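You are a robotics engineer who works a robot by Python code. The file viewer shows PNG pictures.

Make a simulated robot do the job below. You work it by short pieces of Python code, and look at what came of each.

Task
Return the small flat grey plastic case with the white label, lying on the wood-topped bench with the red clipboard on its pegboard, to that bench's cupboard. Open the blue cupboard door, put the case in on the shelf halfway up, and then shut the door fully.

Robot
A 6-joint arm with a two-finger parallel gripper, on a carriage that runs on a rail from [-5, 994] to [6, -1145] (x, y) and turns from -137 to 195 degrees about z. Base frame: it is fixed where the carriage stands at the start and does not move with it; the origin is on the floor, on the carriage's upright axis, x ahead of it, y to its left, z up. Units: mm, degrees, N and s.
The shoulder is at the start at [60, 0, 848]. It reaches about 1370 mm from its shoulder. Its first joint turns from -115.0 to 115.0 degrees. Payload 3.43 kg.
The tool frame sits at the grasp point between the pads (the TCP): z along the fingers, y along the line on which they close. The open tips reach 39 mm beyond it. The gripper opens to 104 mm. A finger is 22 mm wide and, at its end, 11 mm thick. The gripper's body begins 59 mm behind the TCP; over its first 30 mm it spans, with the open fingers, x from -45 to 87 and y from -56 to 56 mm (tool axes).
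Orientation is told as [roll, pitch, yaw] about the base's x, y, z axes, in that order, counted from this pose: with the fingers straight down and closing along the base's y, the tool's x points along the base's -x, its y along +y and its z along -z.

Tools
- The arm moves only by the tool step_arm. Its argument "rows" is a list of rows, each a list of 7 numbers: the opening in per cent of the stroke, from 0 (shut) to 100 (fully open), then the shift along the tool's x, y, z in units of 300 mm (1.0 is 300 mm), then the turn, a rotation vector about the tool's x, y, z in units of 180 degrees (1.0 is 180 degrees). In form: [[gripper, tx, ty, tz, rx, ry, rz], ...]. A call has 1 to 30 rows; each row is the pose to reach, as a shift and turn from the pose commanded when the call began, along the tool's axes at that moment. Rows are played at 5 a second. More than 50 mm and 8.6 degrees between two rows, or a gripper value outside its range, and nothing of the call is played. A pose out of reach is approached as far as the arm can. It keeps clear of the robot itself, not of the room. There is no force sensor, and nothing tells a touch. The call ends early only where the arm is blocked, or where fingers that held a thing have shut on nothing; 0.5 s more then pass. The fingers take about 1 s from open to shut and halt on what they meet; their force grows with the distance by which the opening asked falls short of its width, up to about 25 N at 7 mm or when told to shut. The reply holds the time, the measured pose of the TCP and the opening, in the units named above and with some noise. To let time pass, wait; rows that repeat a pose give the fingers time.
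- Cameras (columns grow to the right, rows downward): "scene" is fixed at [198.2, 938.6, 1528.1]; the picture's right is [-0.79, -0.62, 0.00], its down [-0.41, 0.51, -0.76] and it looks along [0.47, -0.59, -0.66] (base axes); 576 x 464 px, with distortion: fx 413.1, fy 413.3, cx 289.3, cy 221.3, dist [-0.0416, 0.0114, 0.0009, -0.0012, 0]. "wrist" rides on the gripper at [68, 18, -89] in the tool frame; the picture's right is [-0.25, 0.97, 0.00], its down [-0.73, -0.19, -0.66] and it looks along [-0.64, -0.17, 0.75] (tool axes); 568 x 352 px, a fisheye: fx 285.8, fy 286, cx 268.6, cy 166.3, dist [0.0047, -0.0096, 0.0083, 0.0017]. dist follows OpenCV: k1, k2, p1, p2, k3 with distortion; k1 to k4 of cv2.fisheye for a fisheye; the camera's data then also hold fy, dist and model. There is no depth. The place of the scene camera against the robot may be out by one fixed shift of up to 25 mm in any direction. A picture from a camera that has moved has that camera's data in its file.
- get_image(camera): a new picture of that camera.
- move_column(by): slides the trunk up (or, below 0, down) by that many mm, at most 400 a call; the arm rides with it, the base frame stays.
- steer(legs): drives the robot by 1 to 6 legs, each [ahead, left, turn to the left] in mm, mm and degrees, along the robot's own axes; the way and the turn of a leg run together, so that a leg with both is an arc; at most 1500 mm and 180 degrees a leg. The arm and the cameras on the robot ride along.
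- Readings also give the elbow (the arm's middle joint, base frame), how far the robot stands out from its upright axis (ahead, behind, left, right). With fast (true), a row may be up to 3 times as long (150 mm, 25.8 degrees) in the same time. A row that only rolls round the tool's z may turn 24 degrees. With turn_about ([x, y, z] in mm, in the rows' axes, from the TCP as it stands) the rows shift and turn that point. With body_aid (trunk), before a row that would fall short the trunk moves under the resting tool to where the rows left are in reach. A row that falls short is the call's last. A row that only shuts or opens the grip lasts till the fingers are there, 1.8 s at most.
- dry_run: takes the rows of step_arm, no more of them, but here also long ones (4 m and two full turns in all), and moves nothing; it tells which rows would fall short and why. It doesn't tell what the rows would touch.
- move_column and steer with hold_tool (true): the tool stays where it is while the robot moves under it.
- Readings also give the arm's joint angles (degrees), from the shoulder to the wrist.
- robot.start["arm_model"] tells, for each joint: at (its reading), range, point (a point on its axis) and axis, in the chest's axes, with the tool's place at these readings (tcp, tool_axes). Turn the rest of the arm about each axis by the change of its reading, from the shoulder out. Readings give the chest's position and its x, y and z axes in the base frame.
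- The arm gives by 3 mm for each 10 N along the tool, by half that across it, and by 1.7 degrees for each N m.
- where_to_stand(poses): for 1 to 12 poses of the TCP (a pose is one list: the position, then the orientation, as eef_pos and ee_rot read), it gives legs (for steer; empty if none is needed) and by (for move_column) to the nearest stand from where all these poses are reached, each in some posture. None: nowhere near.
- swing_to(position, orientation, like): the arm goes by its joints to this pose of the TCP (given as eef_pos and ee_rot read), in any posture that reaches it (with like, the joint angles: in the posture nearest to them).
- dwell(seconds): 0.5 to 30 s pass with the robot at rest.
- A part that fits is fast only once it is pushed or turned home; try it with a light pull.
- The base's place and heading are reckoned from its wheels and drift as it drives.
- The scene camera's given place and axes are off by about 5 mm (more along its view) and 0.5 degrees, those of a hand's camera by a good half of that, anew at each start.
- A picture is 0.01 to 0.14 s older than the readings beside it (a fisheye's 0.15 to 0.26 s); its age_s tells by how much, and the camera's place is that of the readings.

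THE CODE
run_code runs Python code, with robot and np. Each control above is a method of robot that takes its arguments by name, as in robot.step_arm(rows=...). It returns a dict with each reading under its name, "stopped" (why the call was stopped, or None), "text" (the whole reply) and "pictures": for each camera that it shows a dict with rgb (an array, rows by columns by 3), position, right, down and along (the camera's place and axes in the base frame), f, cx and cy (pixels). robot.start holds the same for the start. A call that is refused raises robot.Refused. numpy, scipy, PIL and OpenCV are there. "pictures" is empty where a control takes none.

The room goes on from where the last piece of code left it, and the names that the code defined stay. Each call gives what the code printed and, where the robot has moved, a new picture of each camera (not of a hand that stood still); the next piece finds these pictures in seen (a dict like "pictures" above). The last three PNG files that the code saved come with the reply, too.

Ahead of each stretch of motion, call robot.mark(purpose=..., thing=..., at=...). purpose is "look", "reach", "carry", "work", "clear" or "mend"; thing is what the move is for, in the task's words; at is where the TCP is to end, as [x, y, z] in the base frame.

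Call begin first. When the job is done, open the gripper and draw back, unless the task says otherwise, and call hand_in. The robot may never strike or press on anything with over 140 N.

Request:
begin()

```text
The code runs in /workdir/runs/start0.
t: 0.0
eef_pos: [633.9, 19.9, 669.9]
ee_rot: [0.0, 0.0, -0.1]
opening: 103.9
joint angles: [-1.9, 41.0, 0.0, 134.0, 0.0, 4.9, 1.9]
elbow: [546.7, 14.4, 1338.8]
trunk travel left (down, up): [-463.0, 527.0]
robot x, y, heading: [-2.2, -0.8, 0.1]
stands out: [684.0, 264.0, 1225.0, 1376.0]
chest position: [0.2, -0.2, 848.5]
chest axes: [[1.0, 0.0, 0.0], [0.0, 1.0, 0.0], [0.0, 0.0, 1.0]]
at 0 s; pictures: scene, wrist
```

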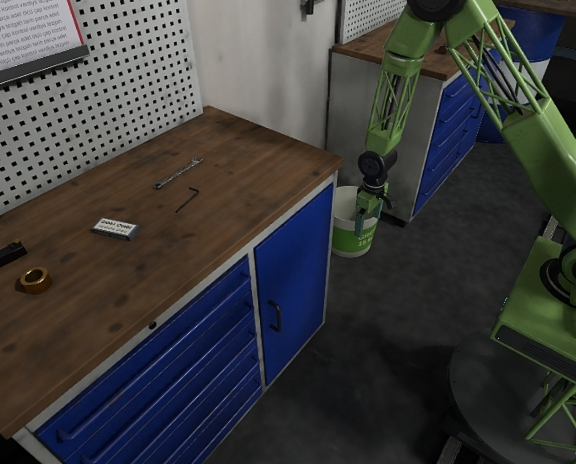

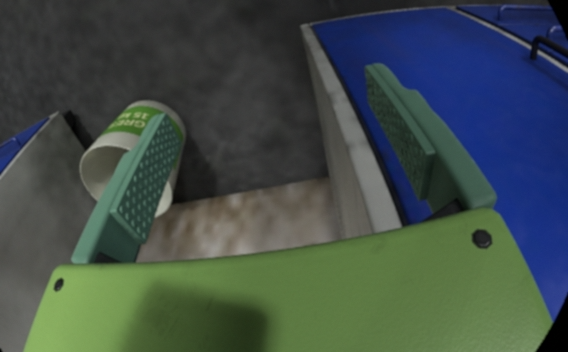

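```python
import cv2, json
from PIL import Image
s=robot.start
for k,v in s.items():
    if k not in('pictures',): print(k, v)
for c,p in s['pictures'].items():
    print(c,{k:v for k,v in p.items() if k!='rgb'})
im=s['pictures']['scene']['rgb']
Image.fromarray(im).resize((1728,1392),Image.LANCZOS).save('scene0.png')
im=s['pictures']['wrist']['rgb']
Image.fromarray(im).resize((568*3,352*3),Image.LANCZOS).save('wrist0.png')
```

```text
stopped None
text t: 0.0
eef_pos: [633.9, 19.9, 669.9]
ee_rot: [0.0, 0.0, -0.1]
opening: 103.9
joint angles: [-1.9, 41.0, 0.0, 134.0, 0.0, 4.9, 1.9]
elbow: [546.7, 14.4, 1338.8]
trunk travel left (down, up): [-463.0, 527.0]
robot x, y, heading: [-2.2, -0.8, 0.1]
stands out: [684.0, 264.0, 1225.0, 1376.0]
chest position: [0.2, -0.2, 848.5]
chest axes: [[1.0, 0.0, 0.0], [0.0, 1.0, 0.0], [0.0, 0.0, 1.0]]
t 0.0
eef_pos [633.9, 19.9, 669.9]
ee_rot [0.0, 0.0, -0.1]
opening 103.9
joint angles [-1.9, 41.0, 0.0, 134.0, 0.0, 4.9, 1.9]
elbow [546.7, 14.4, 1338.8]
trunk travel left (down, up) [-463.0, 527.0]
robot x, y, heading [-2.2, -0.8, 0.1]
stands out [684.0, 264.0, 1225.0, 1376.0]
chest position [0.2, -0.2, 848.5]
chest axes [[1.0, 0.0, 0.0], [0.0, 1.0, 0.0], [0.0, 0.0, 1.0]]
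arm_model {'at': [-1.95, 41.04, 0.0, 134.05, 0.01, 4.91, 1.94], 'range': [[-112.0, 112.0], [-18.0, 155.0], [0.0, 0.0], [2.0, 147.0], [-164.0, 164.0], [-115.0, 115.0], [-172.0, 172.0]], 'point': [[60.0, 0.0, -100.0], [60.0, 0.0, 0.0], [195.8, 4.6, 156.1], [547.8, 16.6, 490.0], [606.6, 18.6, 347.3], [633.3, 19.5, 35.6], [633.3, 19.5, -34.4]], 'axis': [[0.0, 0.0, -1.0], [-0.0339, 0.9994, 0.0], [0.0, 0.0, 0.0], [-0.0339, 0.9994, 0.0], [0.0855, 0.0029, -0.9963], [-0.0338, 0.9994, 0.0], [0.0, 0.0, -1.0]], 'slides': [False, False, False, False, False, False, False], 'tcp': [633.3, 19.5, -178.9], 'tool_axes': [[-1.0, 0.0, 0.0], [0.0, 1.0, 0.0], [0.0, 0.0, -1.0]]}
scene {'position': array([ 198.2,  938.6, 1528.1]), 'right': array([-0.7852, -0.6193,  0.    ]), 'down': array([-0.4056,  0.5143, -0.7556]), 'along': array([ 0.4679, -0.5933, -0.655 ]), 'f': 413.1, 'cx': 289.3, 'cy': 221.3, 'fy': 413.3, 'dist': array([-0.0416,  0.0114,  0.0009, -0.0012,  0.    ]), 'model': 'radial', 'age_s': 0.107}
wrist {'position': array([565. ,  36.9, 757.8]), 'right': array([ 2.529e-01,  9.675e-01, -9.000e-04]), 'down': array([ 0.7305, -0.1904,  0.6558]), 'along': array([ 0.6343, -0.1665, -0.755 ]), 'f': 285.8, 'cx': 268.6, 'cy': 166.3, 'fy': 286.0, 'dist': array([ 0.0047, -0.0096,  0.0083,  0.0017]), 'model': 'fisheye', 'age_s': 0.182}
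at 0 s; pictures: scene0.png, wrist0.png
```

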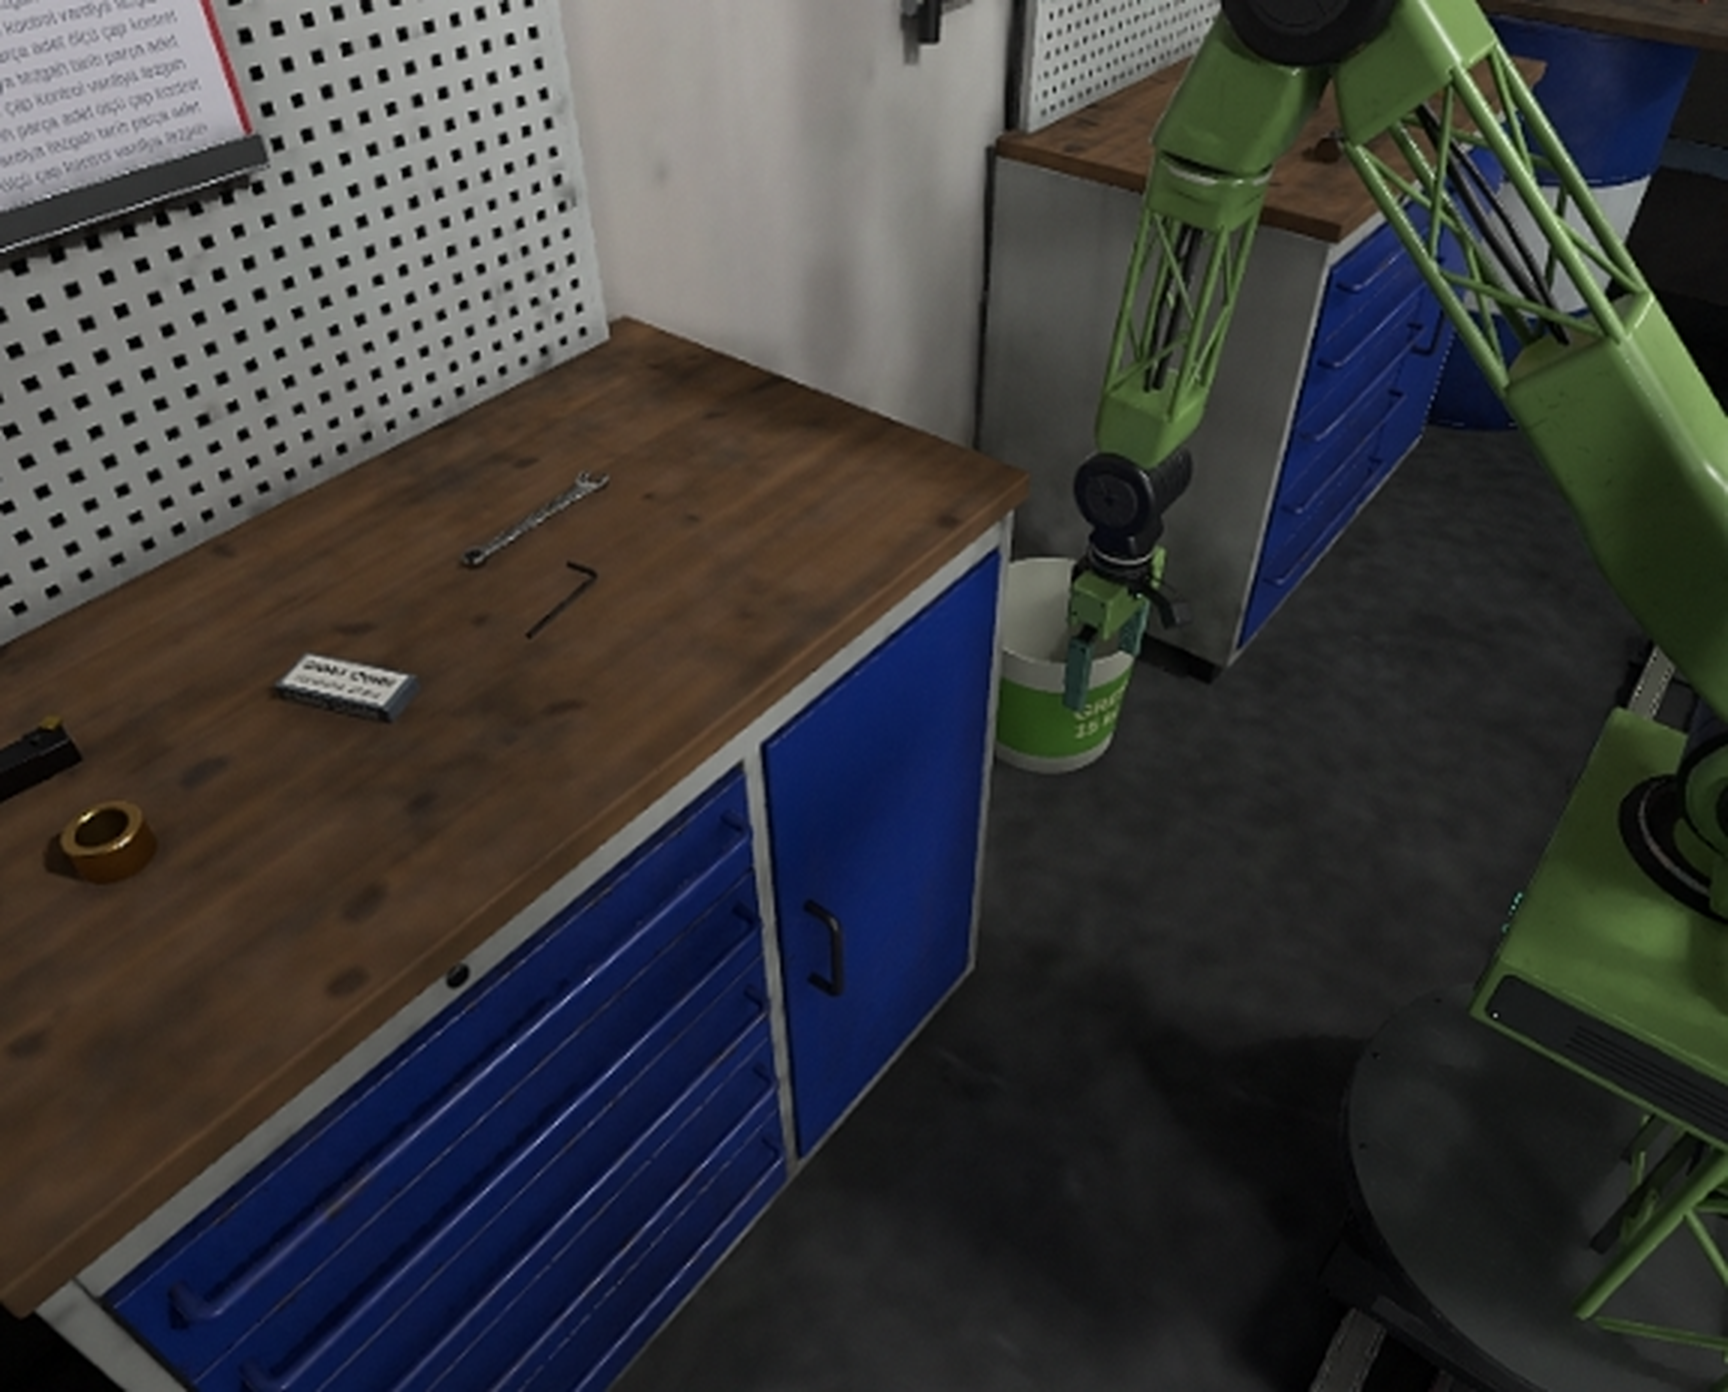

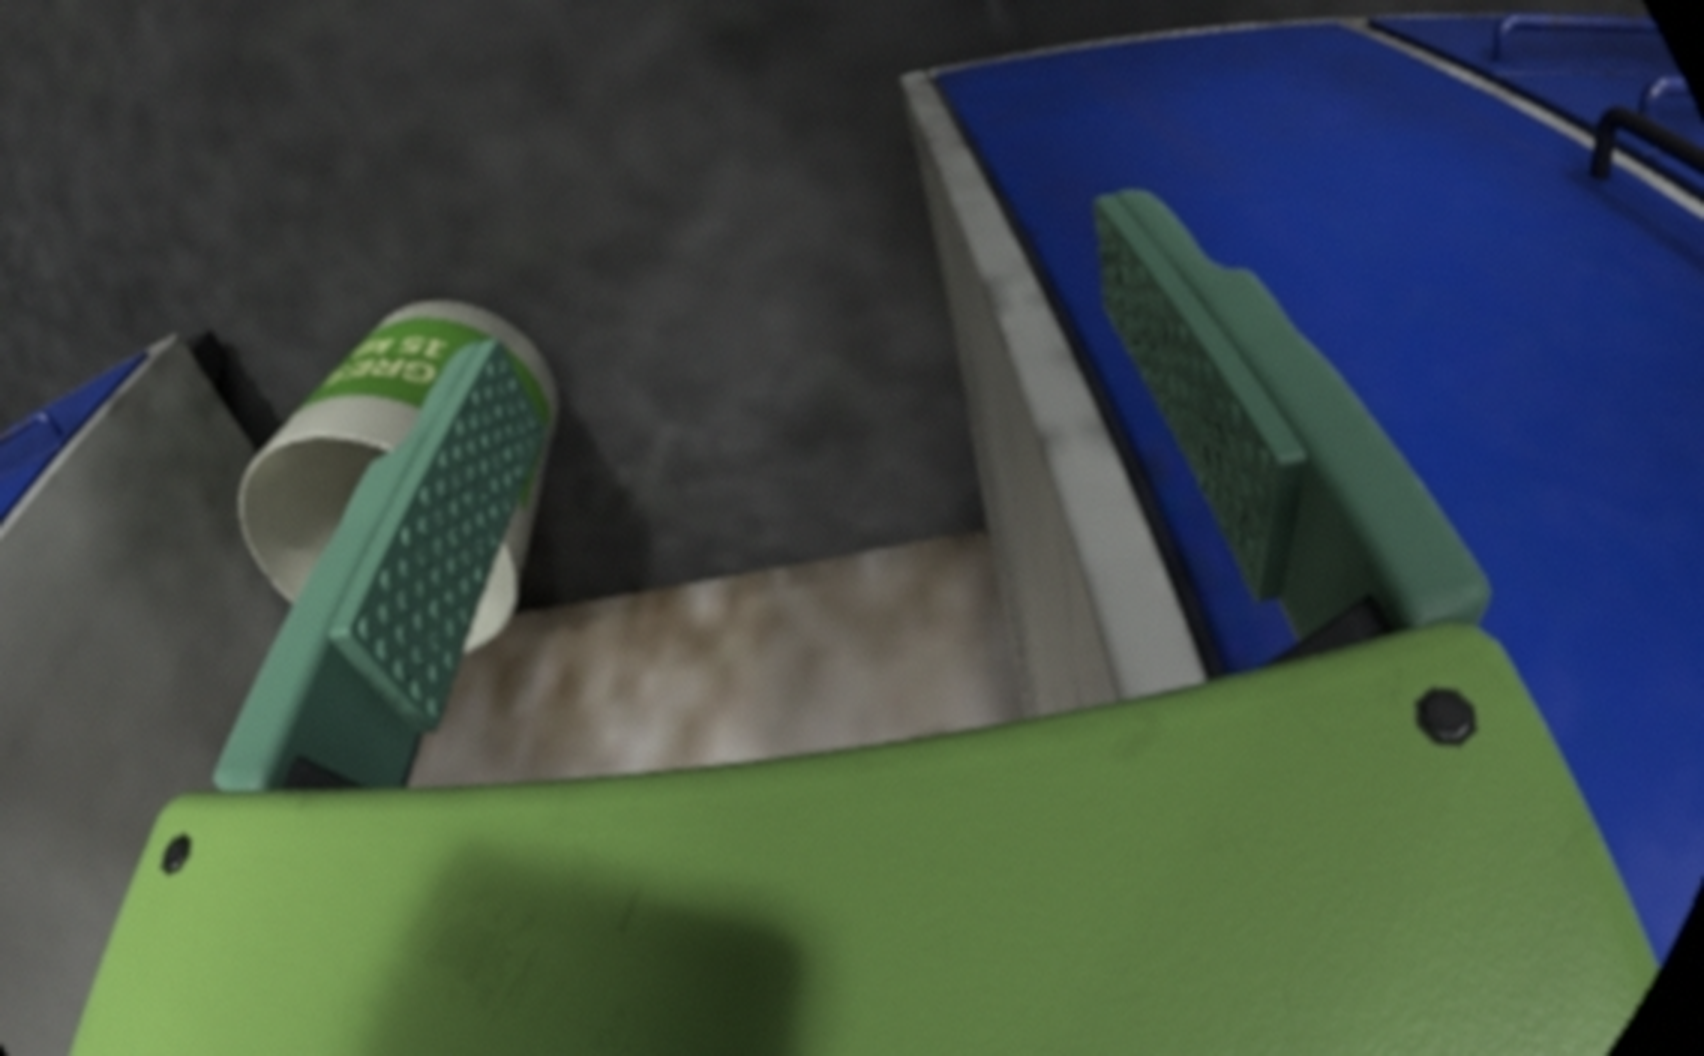

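```python
from scipy.spatial.transform import Rotation as Rot
from scipy.optimize import least_squares
from PIL import ImageDraw
np.set_printoptions(precision=2,suppress=True)
def KD(p):
    return np.array([[p['f'],0,p['cx']],[0,p['fy'],p['cy']],[0,0,1.]]), np.array(p['dist'],float)
def Rc(p):
    M=np.array([p['right'],p['down'],p['along']],float).T
    u,_,vt=np.linalg.svd(M); return u@vt
def ray(p,uv):
    K,D=KD(p); a=np.array(uv,float).reshape(1,1,2)
    n=(cv2.fisheye.undistortPoints(a,K,D) if p['model']=='fisheye' else cv2.undistortPoints(a,K,D)).ravel()
    d=Rc(p)@np.array([n[0],n[1],1.]); return np.array(p['position'],float), d/np.linalg.norm(d)
def proj(p,P):
    K,D=KD(p); P=np.atleast_2d(np.array(P,float)); q=(P-p['position'])@Rc(p)
    if p['model']=='fisheye':
        r=np.hypot(q[:,0],q[:,1]); th=np.arctan2(r,q[:,2]); td=th*(1+D[0]*th**2+D[1]*th**4+D[2]*th**6+D[3]*th**8)
        return np.c_[K[0,0]*td*q[:,0]/r+K[0,2],K[1,1]*td*q[:,1]/r+K[1,2]]
    return cv2.projectPoints(q.reshape(-1,1,3),np.zeros(3),np.zeros(3),K,D)[0].reshape(-1,2)
def hit(p,uv,ax,val):
    o,d=ray(p,uv); return o+d*(val-o[ax])/d[ax]
def tri(obs):
    A=np.zeros((3,3));b=np.zeros(3);rs=[ray(p,uv) for p,uv in obs]
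    for o,d in rs:
        M=np.eye(3)-np.outer(d,d);A+=M;b+=M@o
    X=np.linalg.solve(A,b)
    return X,[round(float(np.linalg.norm(np.cross(X-o,d))),1) for o,d in rs]
def grab(cam,n=6):
    ps=[robot.get_image(camera=cam)['pictures'][cam] for _ in range(n)]
    p=dict(ps[-1]); p['rgb']=np.mean([q['rgb'].astype(float) for q in ps],0).round().astype(np.uint8)
    for k in('position','right','down','along'): p[k]=np.mean([q[k] for q in ps],0)
    return p
def zoom(p,box,name,k=8,gam=1.0,step=10,pts=None):
    x0,y0,x1,y1=box
    a=p['rgb'][y0:y1,x0:x1].astype(float)/255
    a=(a**gam*255).astype(np.uint8)
    im=Image.fromarray(a).resize((a.shape[1]*k,a.shape[0]*k),Image.BICUBIC); d=ImageDraw.Draw(im)
    for x in range((x0//step+1)*step,x1,step):
        X=(x-x0+.5)*k; d.line([X,0,X,8],fill='yellow'); d.text((X-8,9),str(x),fill='yellow')
        for y in range((y0//step+1)*step,y1,step):
            Y=(y-y0+.5)*k; d.ellipse([X-1,Y-1,X+1,Y+1],fill='yellow')
    for y in range((y0//step+1)*step,y1,step):
        Y=(y-y0+.5)*k; d.line([0,Y,8,Y],fill='yellow'); d.text((9,Y-5),str(y),fill='yellow')
    if pts is not None:
        for u,v in pts:
            X=(u-x0+.5)*k;Y=(v-y0+.5)*k; d.ellipse([X-2,Y-2,X+2,Y+2],fill='red')
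    im.save(name)
S0=grab('scene',10); W0=grab('wrist',10)
print(W0['position'],S0['position'])
zoom(S0,(235,165,395,400),'a.png',6,0.6)
zoom(W0,(280,0,568,130),'b.png',6,0.7)
zoom(S0,(80,205,150,250),'c.png',20,0.8,5)
```

```text
[565.   36.9 757.8] [ 198.2  938.6 1528.1]
at 0 s; pictures: a.png, b.png, c.png
```

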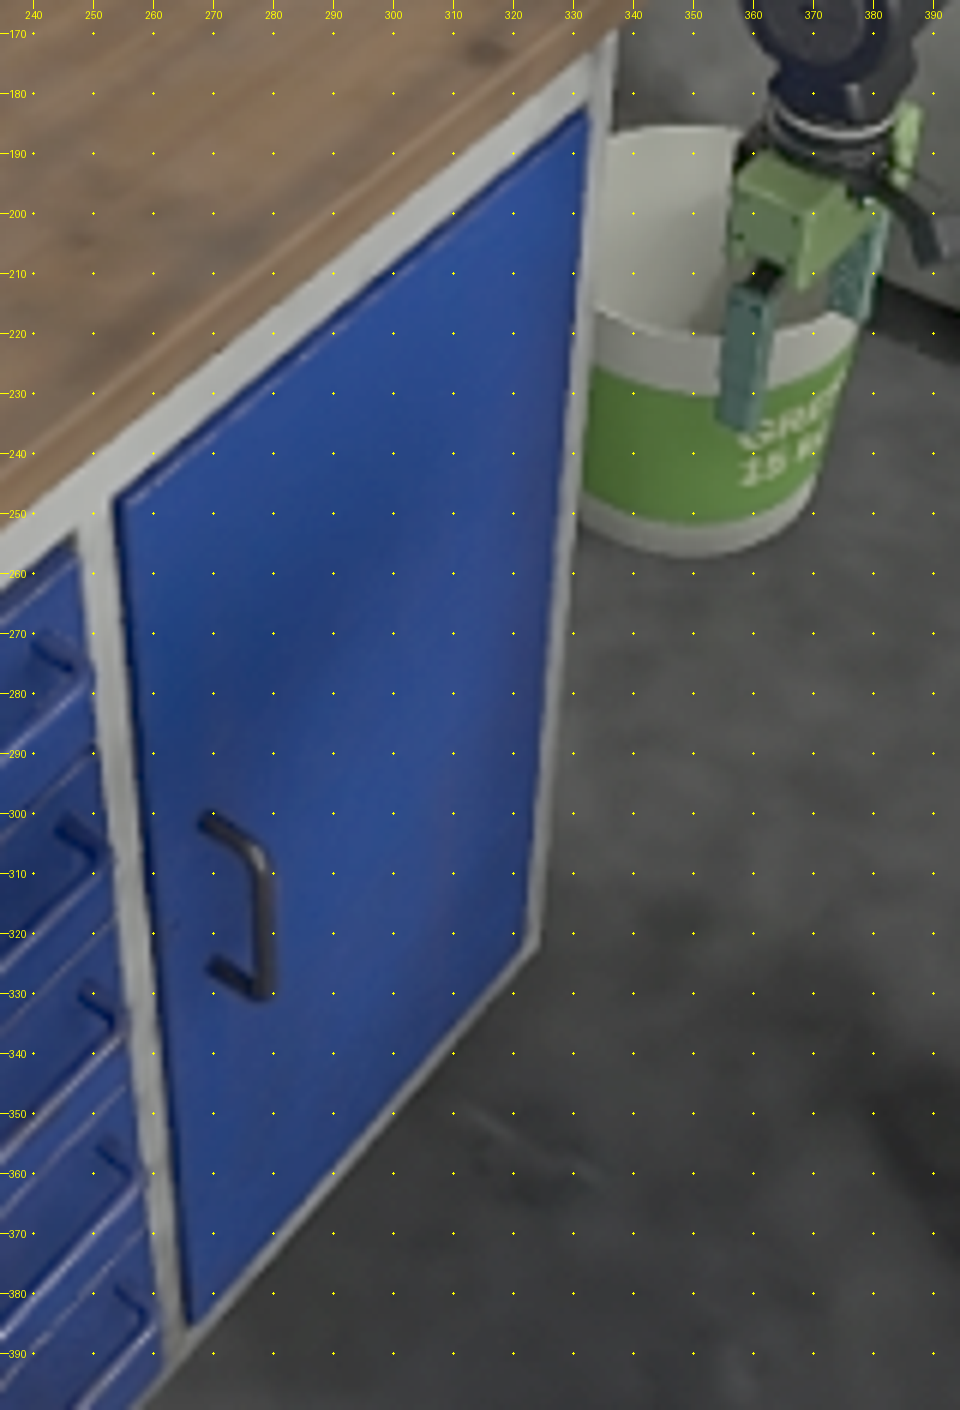

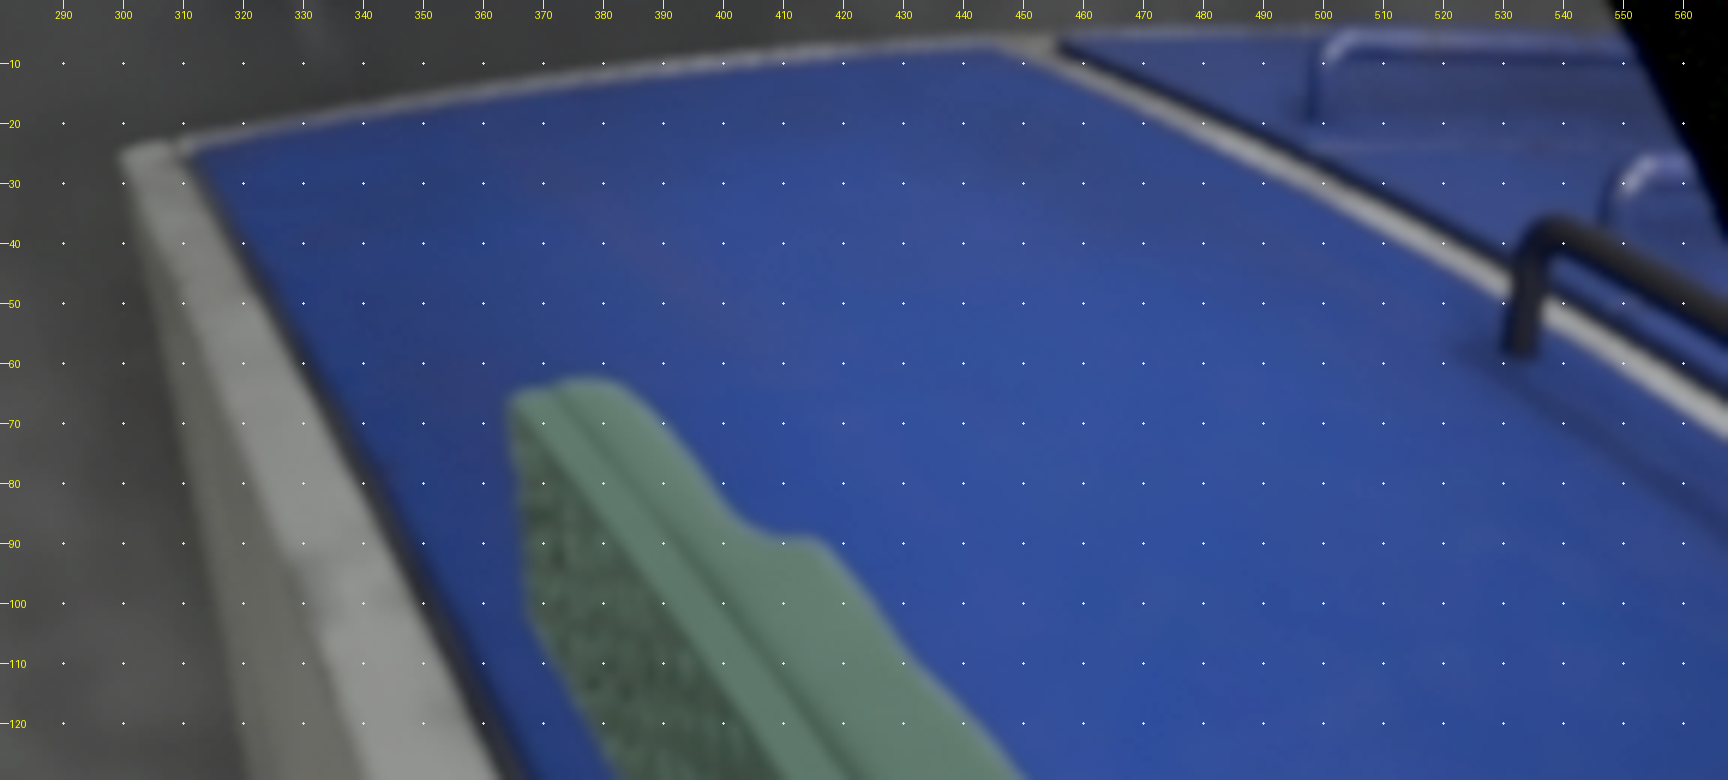

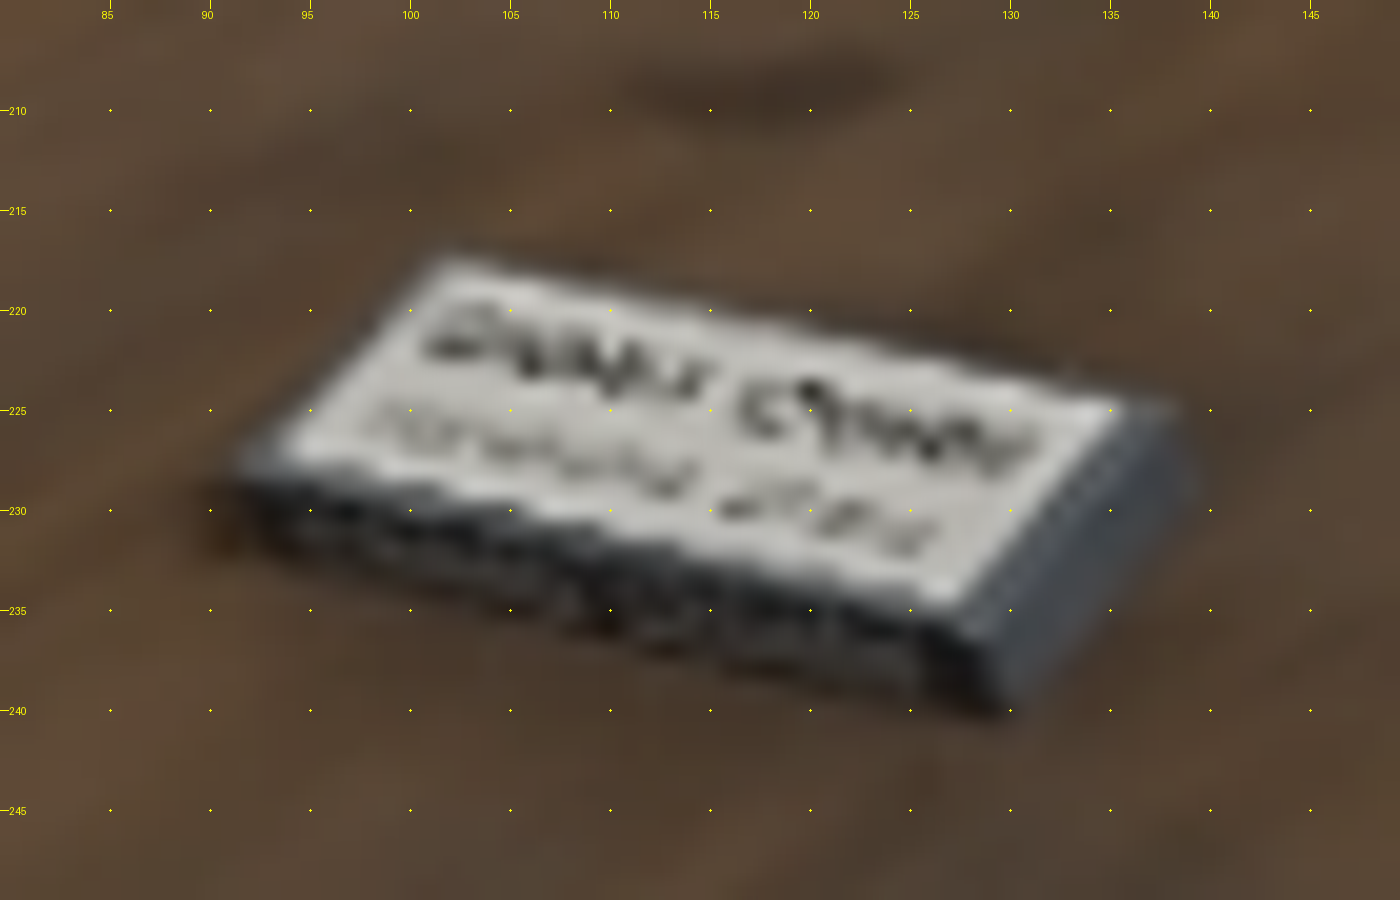

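```python
print('frame corner',tri([(S0,(324.3,322)),(W0,(299.5,24.5))]))
print('door BR',tri([(S0,(322,319.5)),(W0,(311.5,25))]))
print('door BL',tri([(S0,(266.7,386)),(W0,(444.5,7.5))]))
print('handle low foot',tri([(S0,(270,325.3)),(W0,(532.7,57.5))]))
print('handle low bend',tri([(S0,(278,329.8)),(W0,(537,38.5))]))
print('other bench corner',tri([(S0,(1229/3-.5,667/3-.5)),(W0,(175/3-.5,335/3-.5))]))
tcp=np.array([633.5,19.6,669.7])
pts=[tcp+[sx*11,sy*w,-39] for sx in(-1,1) for sy in(-1,1) for w in(52,63)]
zoom(S0,(340,175,400,245),'a.png',16,0.7,5,proj(S0,pts))
zoom(W0,(0,0,568,352),'b.png',3,0.8,50,proj(W0,pts))
print(proj(S0,pts))
```

```text
frame corner (array([712.26,  65.23, 118.78]), [6.6, 6.6])
door BR (array([709.47,  87.62, 161.8 ]), [5.4, 5.4])
door BL (array([715.32, 421.22, 125.66]), [6.5, 6.5])
handle low foot (array([712.06, 386.26, 455.09]), [2.9, 2.9])
handle low bend (array([681.15, 385.39, 458.36]), [3.2, 3.2])
other bench corner (array([ 727.9 , -741.61,   79.89]), [19.0, 19.0])
[[370.42 223.31]
 [372.07 221.6 ]
 [353.9  240.37]
 [352.06 242.28]
 [364.64 220.61]
 [366.31 218.92]
 [347.98 237.42]
 [346.12 239.29]]
at 0 s; pictures: a.png, b.png
```

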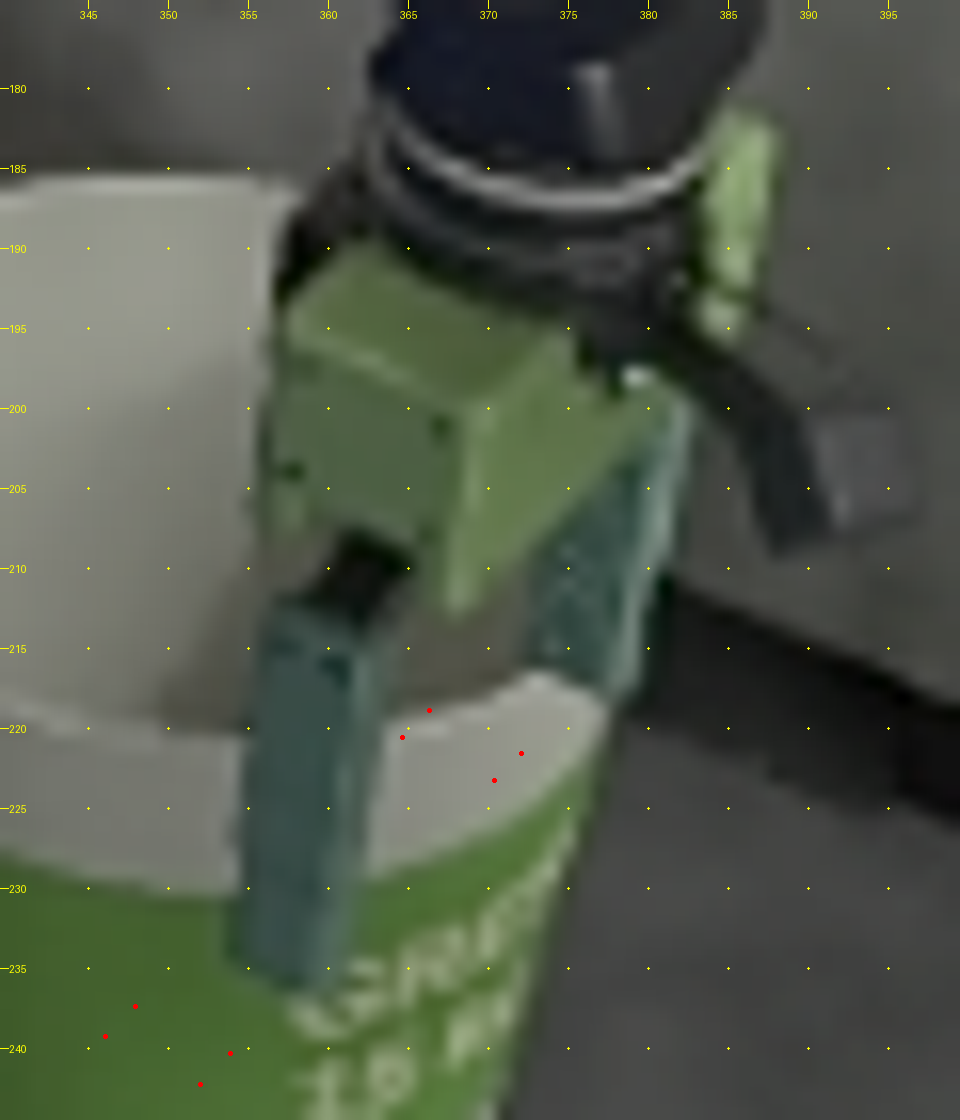

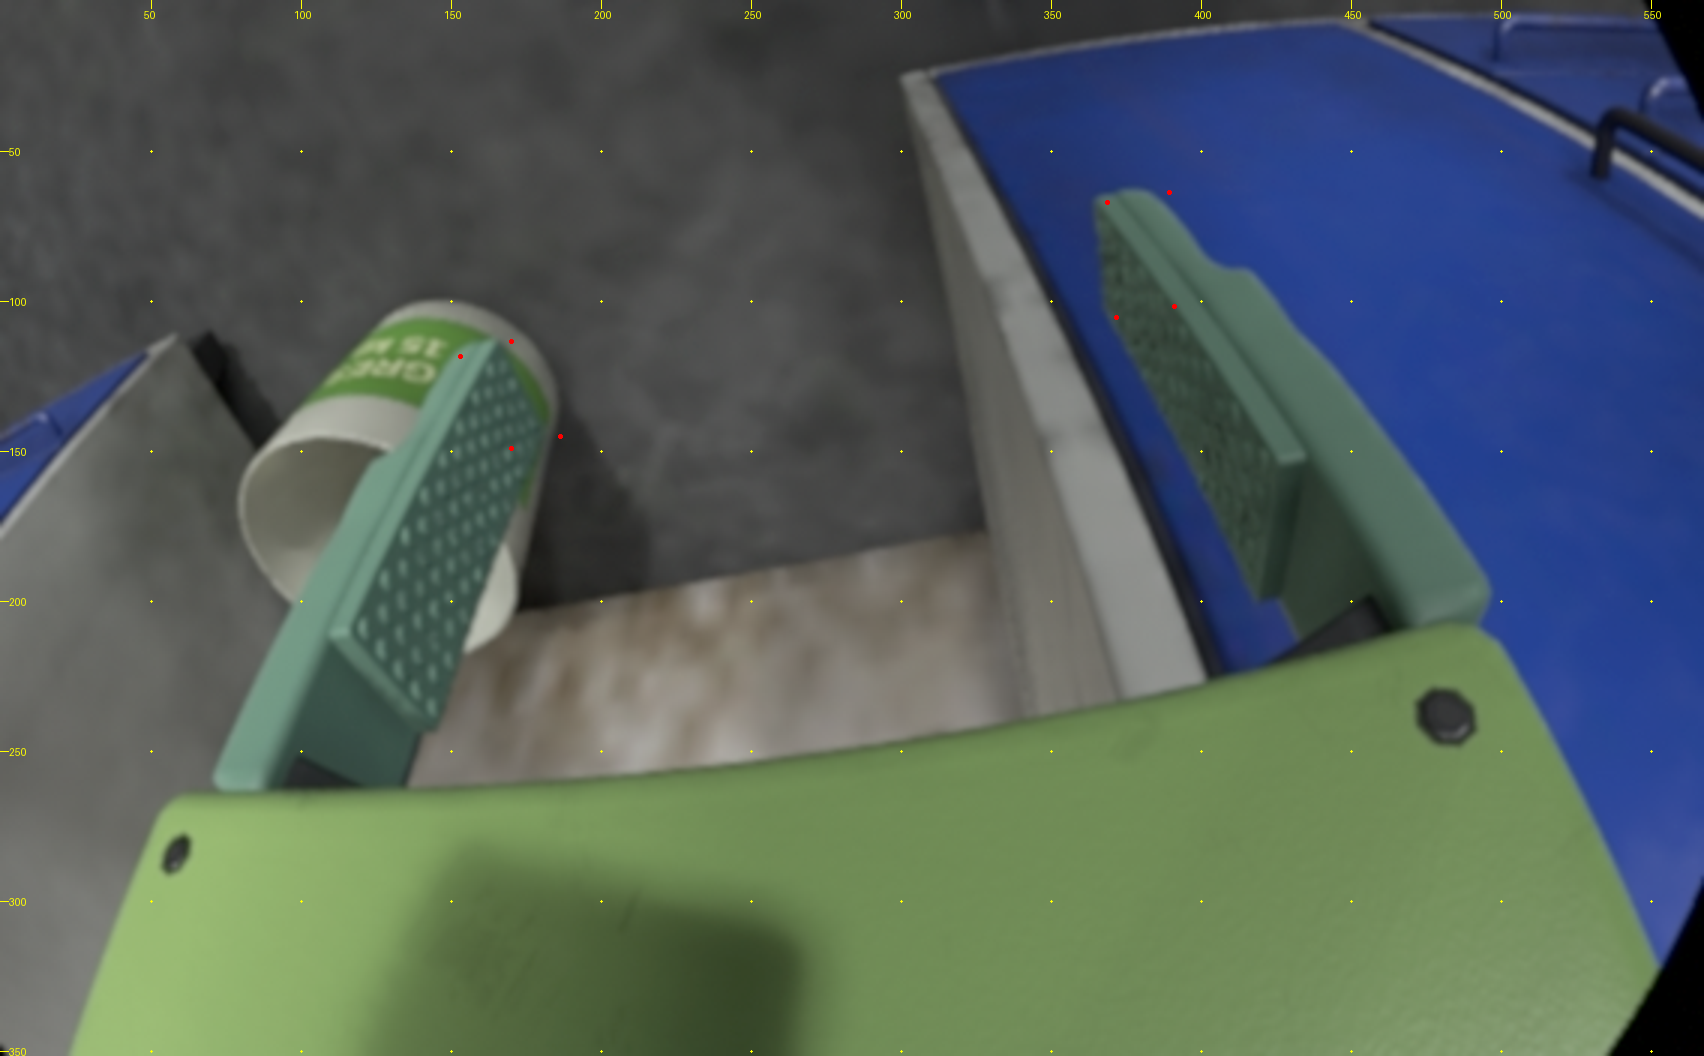

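```python
zoom(S0,(190,90,360,260),'a.png',8,0.7)
zoom(S0,(0,380,120,464),'b.png',8,0.7)
zoom(W0,(90,50,460,260),'c.png',5,0.7)
S1=dict(S0); S1['position']=S0['position']-23.5*S0['right']+16*S0['down']; print(S1['position']-S0['position'])
print('frame corner',tri([(S1,(324.3,322)),(W0,(299.5,24.5))]))
print('door BR',tri([(S1,(322,321)),(W0,(311.5,25))]))
print('door BL',tri([(S1,(266.7,386)),(W0,(444.5,7.5))]))
print('handle low foot',tri([(S1,(270,325.3)),(W0,(532.7,57.5))]))
print('handle low bend',tri([(S1,(278,329.8)),(W0,(537,38.5))]))
print('other bench corner',tri([(S1,(1229/3-.5,667/3-.5)),(W0,(175/3-.5,335/3-.5))]))
```

```text
[ 11.96  22.78 -12.09]
frame corner (array([729.06,  68.37,  75.24]), [0.4, 0.4])
door BR (array([726.6 ,  92.77, 111.75]), [0.9, 0.9])
door BL (array([727.05, 438.78,  99.41]), [1.4, 1.4])
handle low foot (array([723.41, 407.17, 438.16]), [0.3, 0.3])
handle low bend (array([691.42, 406.45, 441.77]), [0.2, 0.2])
other bench corner (array([ 726.4 , -701.65,   98.89]), [5.2, 5.2])
at 0 s; pictures: a.png, b.png, c.png
```

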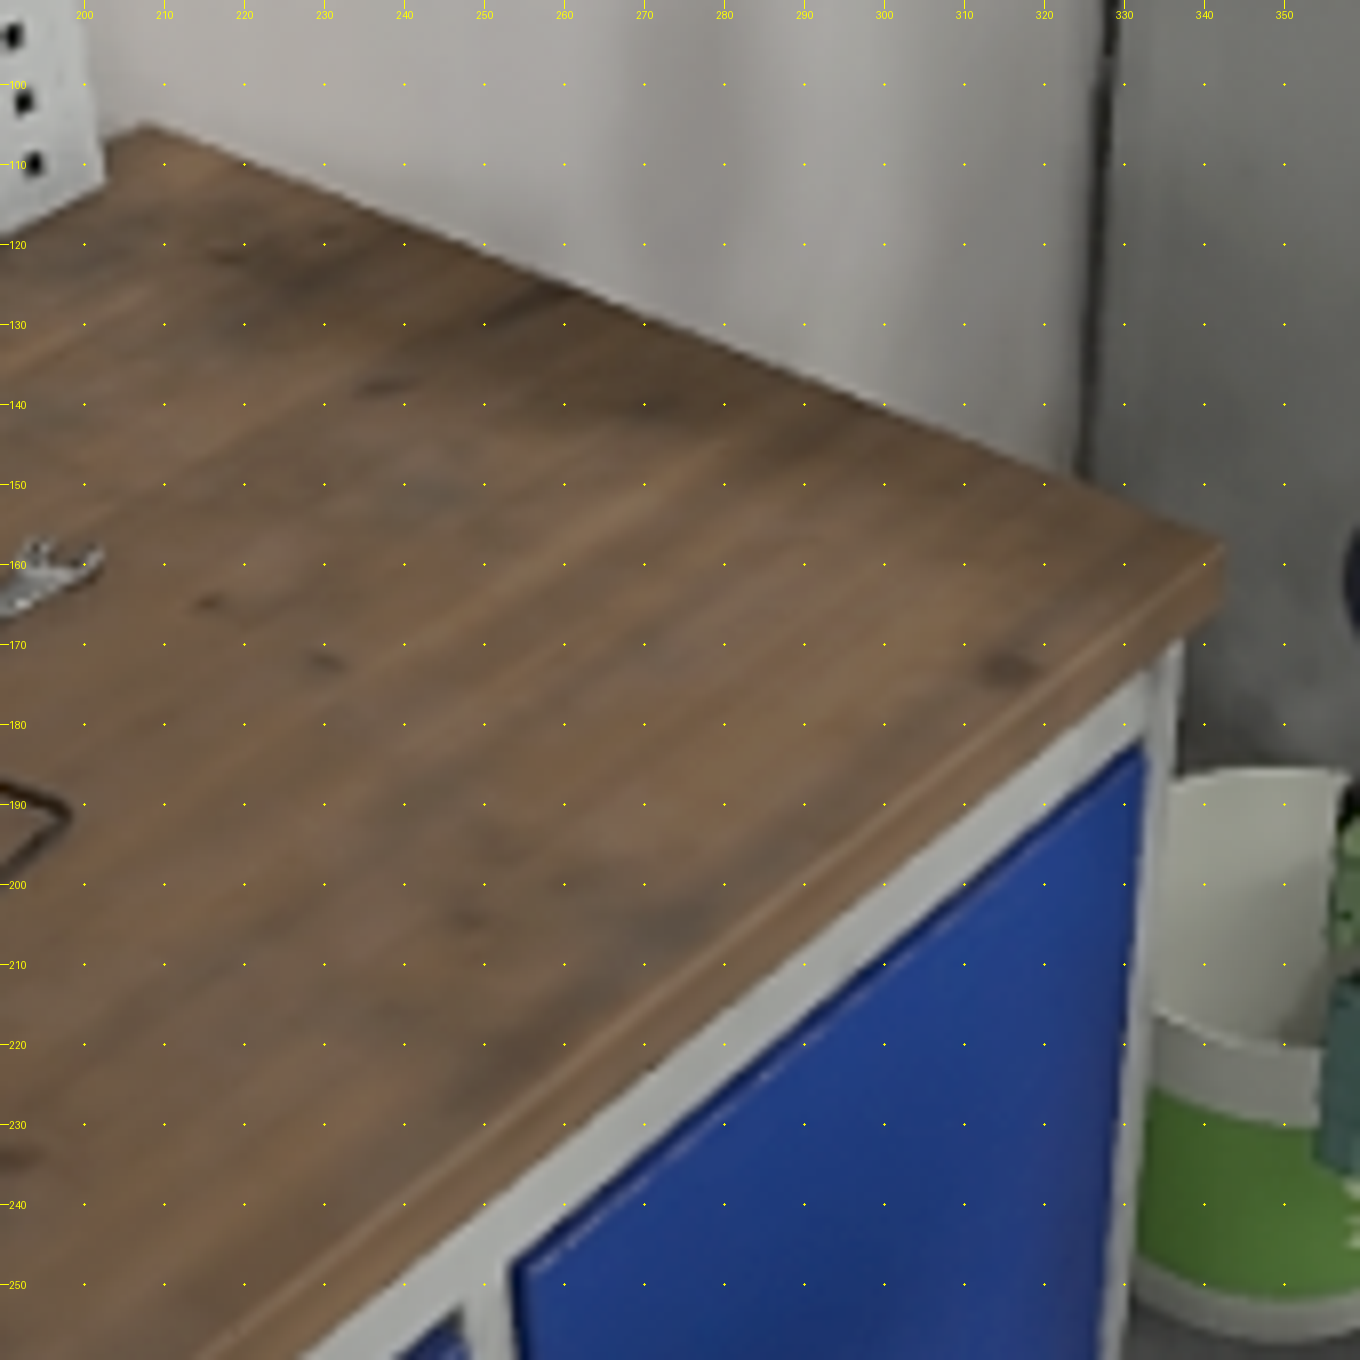

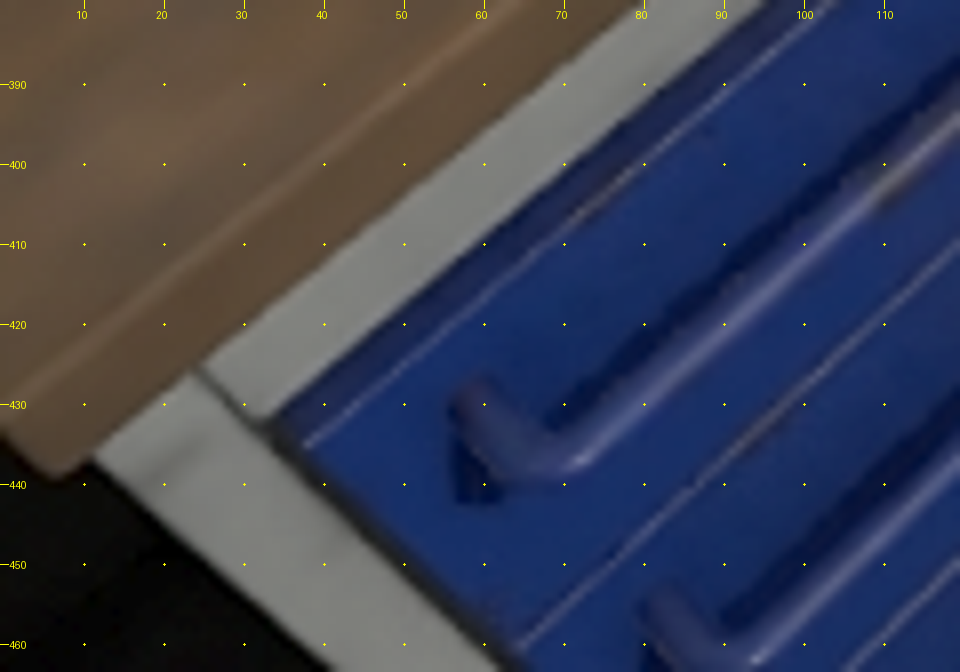

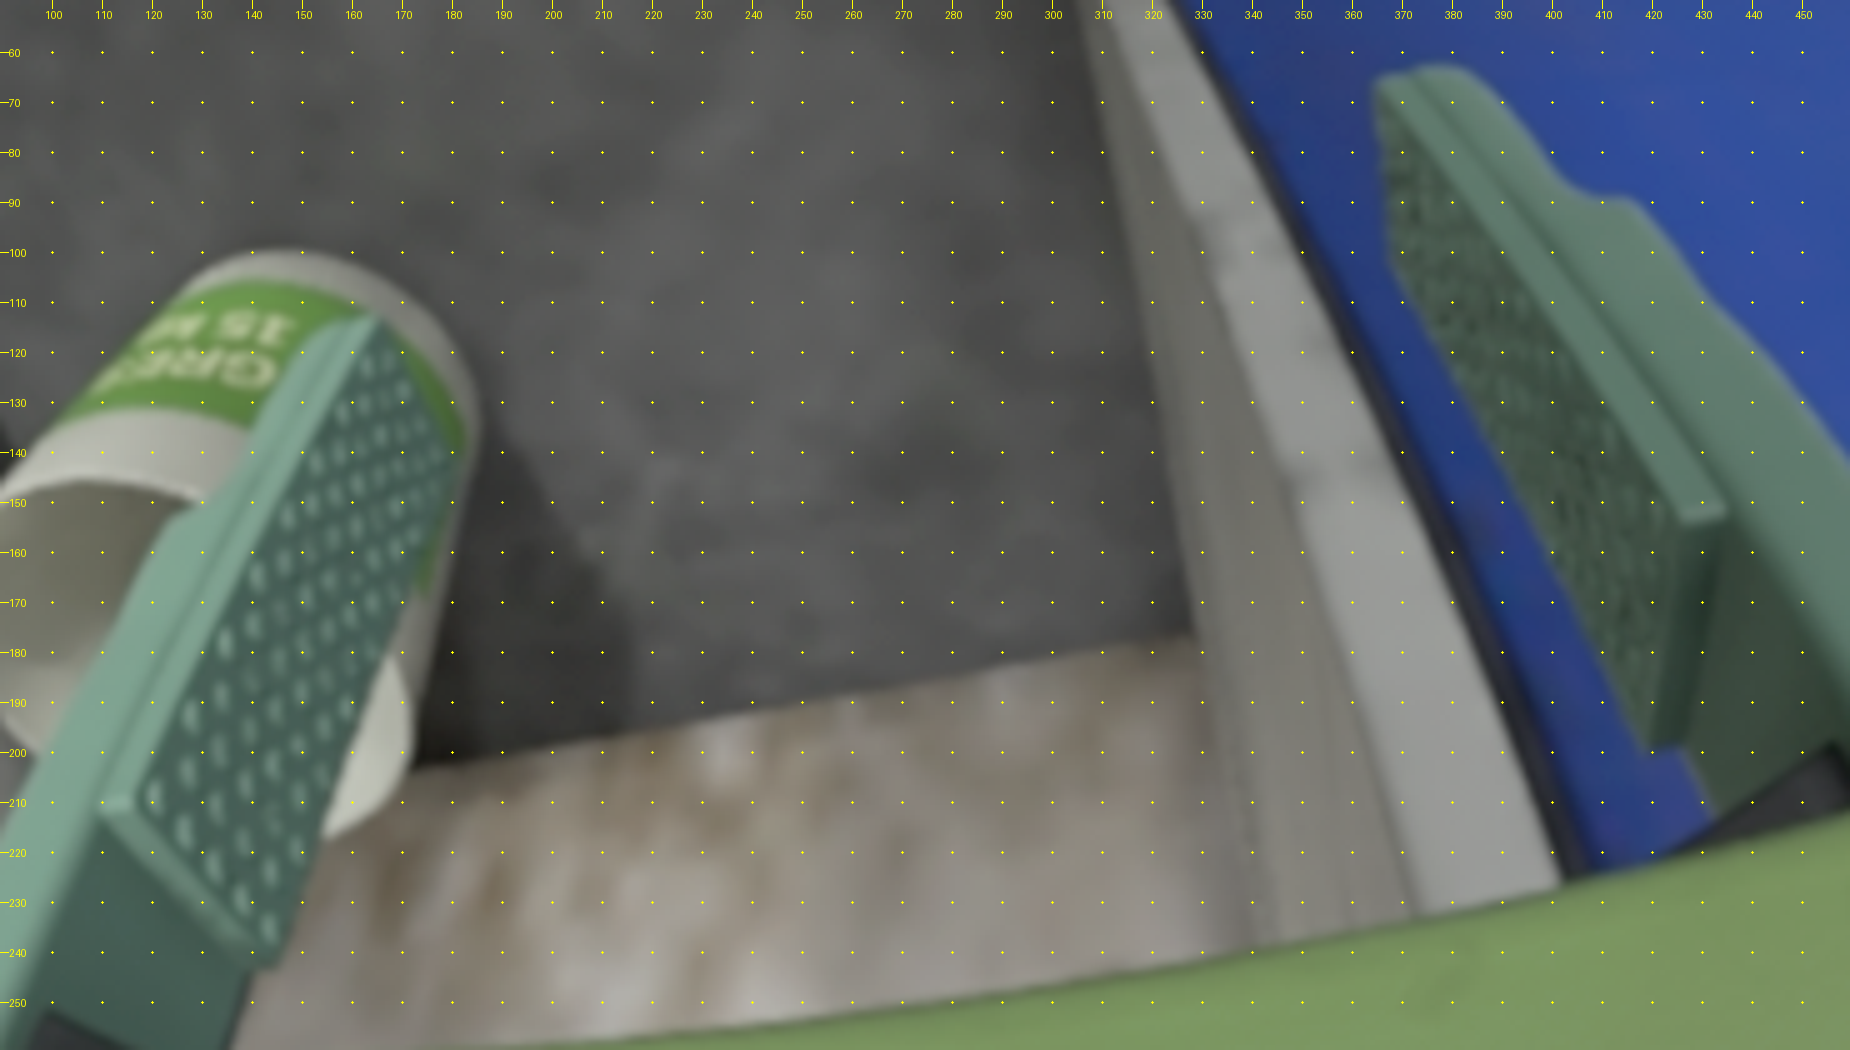

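```python
for n,uv in dict(TL=(254.8,249),TR=(332.3,183.5),BL=(266.7,386),BR=(322,321),frameTR=(337.5,169),frameBR=(324.3,322),hfU=(269,301.3),hfL=(270,325.3),frameL=(11,437),div=(247.3,252.5)).items():
    print(n,hit(S1,uv,0,725))
for n,uv in dict(hU=(278.3,306.5),hL=(278.3,330.3)).items(): print(n,hit(S1,uv,0,690))
for X in(705,710,715,720):
    print(X,hit(S1,(342.3,157.3),0,X),hit(S1,(342.3,164.5),0,X),hit(S1,(0,430.5),0,X),hit(S1,(6.5,439.7),0,X))
for Z in (840,850,860):
    print(Z,hit(S1,(208,104.7),2,Z),hit(S1,(342.3,157.3),2,Z))
    c=np.array([hit(S1,uv,2,Z+14) for uv in [(101.2,217),(138.3,224.7),(128.3,236.3),(91,228)]]);print(c,c.mean(0),np.linalg.norm(c-np.roll(c,1,0),axis=1), hit(S1,(130,240.3),2,Z))
print(hit(W0,(403.5,225),0,725),hit(W0,(374,232),0,725),hit(W0,(311,25),0,725),hit(W0,(250,190),2,0))
```

```text
TL [725.   445.73 798.47]
TR [725.   103.83 803.4 ]
BL [725.   439.39 101.05]
BR [725.    93.86 113.5 ]
frameTR [725.    81.25 842.64]
frameBR [725.    74.64  85.37]
hfU [725.   404.09 551.82]
hfL [725.   405.17 434.15]
frameL [ 725.   1030.97  828.36]
div [725.   472.06 807.12]
hU [690.   403.88 555.45]
hL [690.   407.   441.31]
705 [705.    94.84 897.06] [705.    90.92 871.24] [ 705.   1031.36  884.93] [ 705.   1034.37  856.95]
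710 [710.    86.09 890.81] [710.    82.12 864.72] [ 710.   1032.07  878.55] [ 710.   1035.11  850.29]
715 [715.    77.33 884.55] [715.    73.33 858.21] [ 715.   1032.78  872.17] [ 715.   1035.85  843.63]
720 [720.    68.58 878.3 ] [720.    64.53 851.69] [ 720.   1033.48  865.8 ] [ 720.   1036.59  836.97]
840 [1342.36   15.31  840.  ] [750.62  14.96 840.  ]
[[1061.69  639.11  854.  ]
 [ 963.93  599.09  854.  ]
 [ 948.    639.21  854.  ]
 [1044.7   678.06  854.  ]] [1004.58  638.87  854.  ] [ 42.49 105.64  43.17 104.22] [948.49 638.27 840.  ]
850 [1325.62   29.3   850.  ] [742.62  28.96 850.  ]
[[1048.83  643.98  864.  ]
 [ 952.54  604.56  864.  ]
 [ 936.85  644.08  864.  ]
 [1032.1   682.34  864.  ]] [992.58 643.74 864.  ] [ 41.85 104.04  42.52 102.65] [937.57 643.05 850.  ]
860 [1308.87   43.3   860.  ] [734.63  42.96 860.  ]
[[1035.96  648.85  874.  ]
 [ 941.15  610.03  874.  ]
 [ 925.7   648.95  874.  ]
 [1019.49  686.62  874.  ]] [980.58 648.61 874.  ] [ 41.21 102.45  41.87 101.07] [926.65 647.83 860.  ]
[725.    87.13 653.26] [725.    66.28 653.61] [725.    91.04 120.92] [1299.2  -228.77    0.  ]
at 0 s; pictures: none, as the robot has not moved
```

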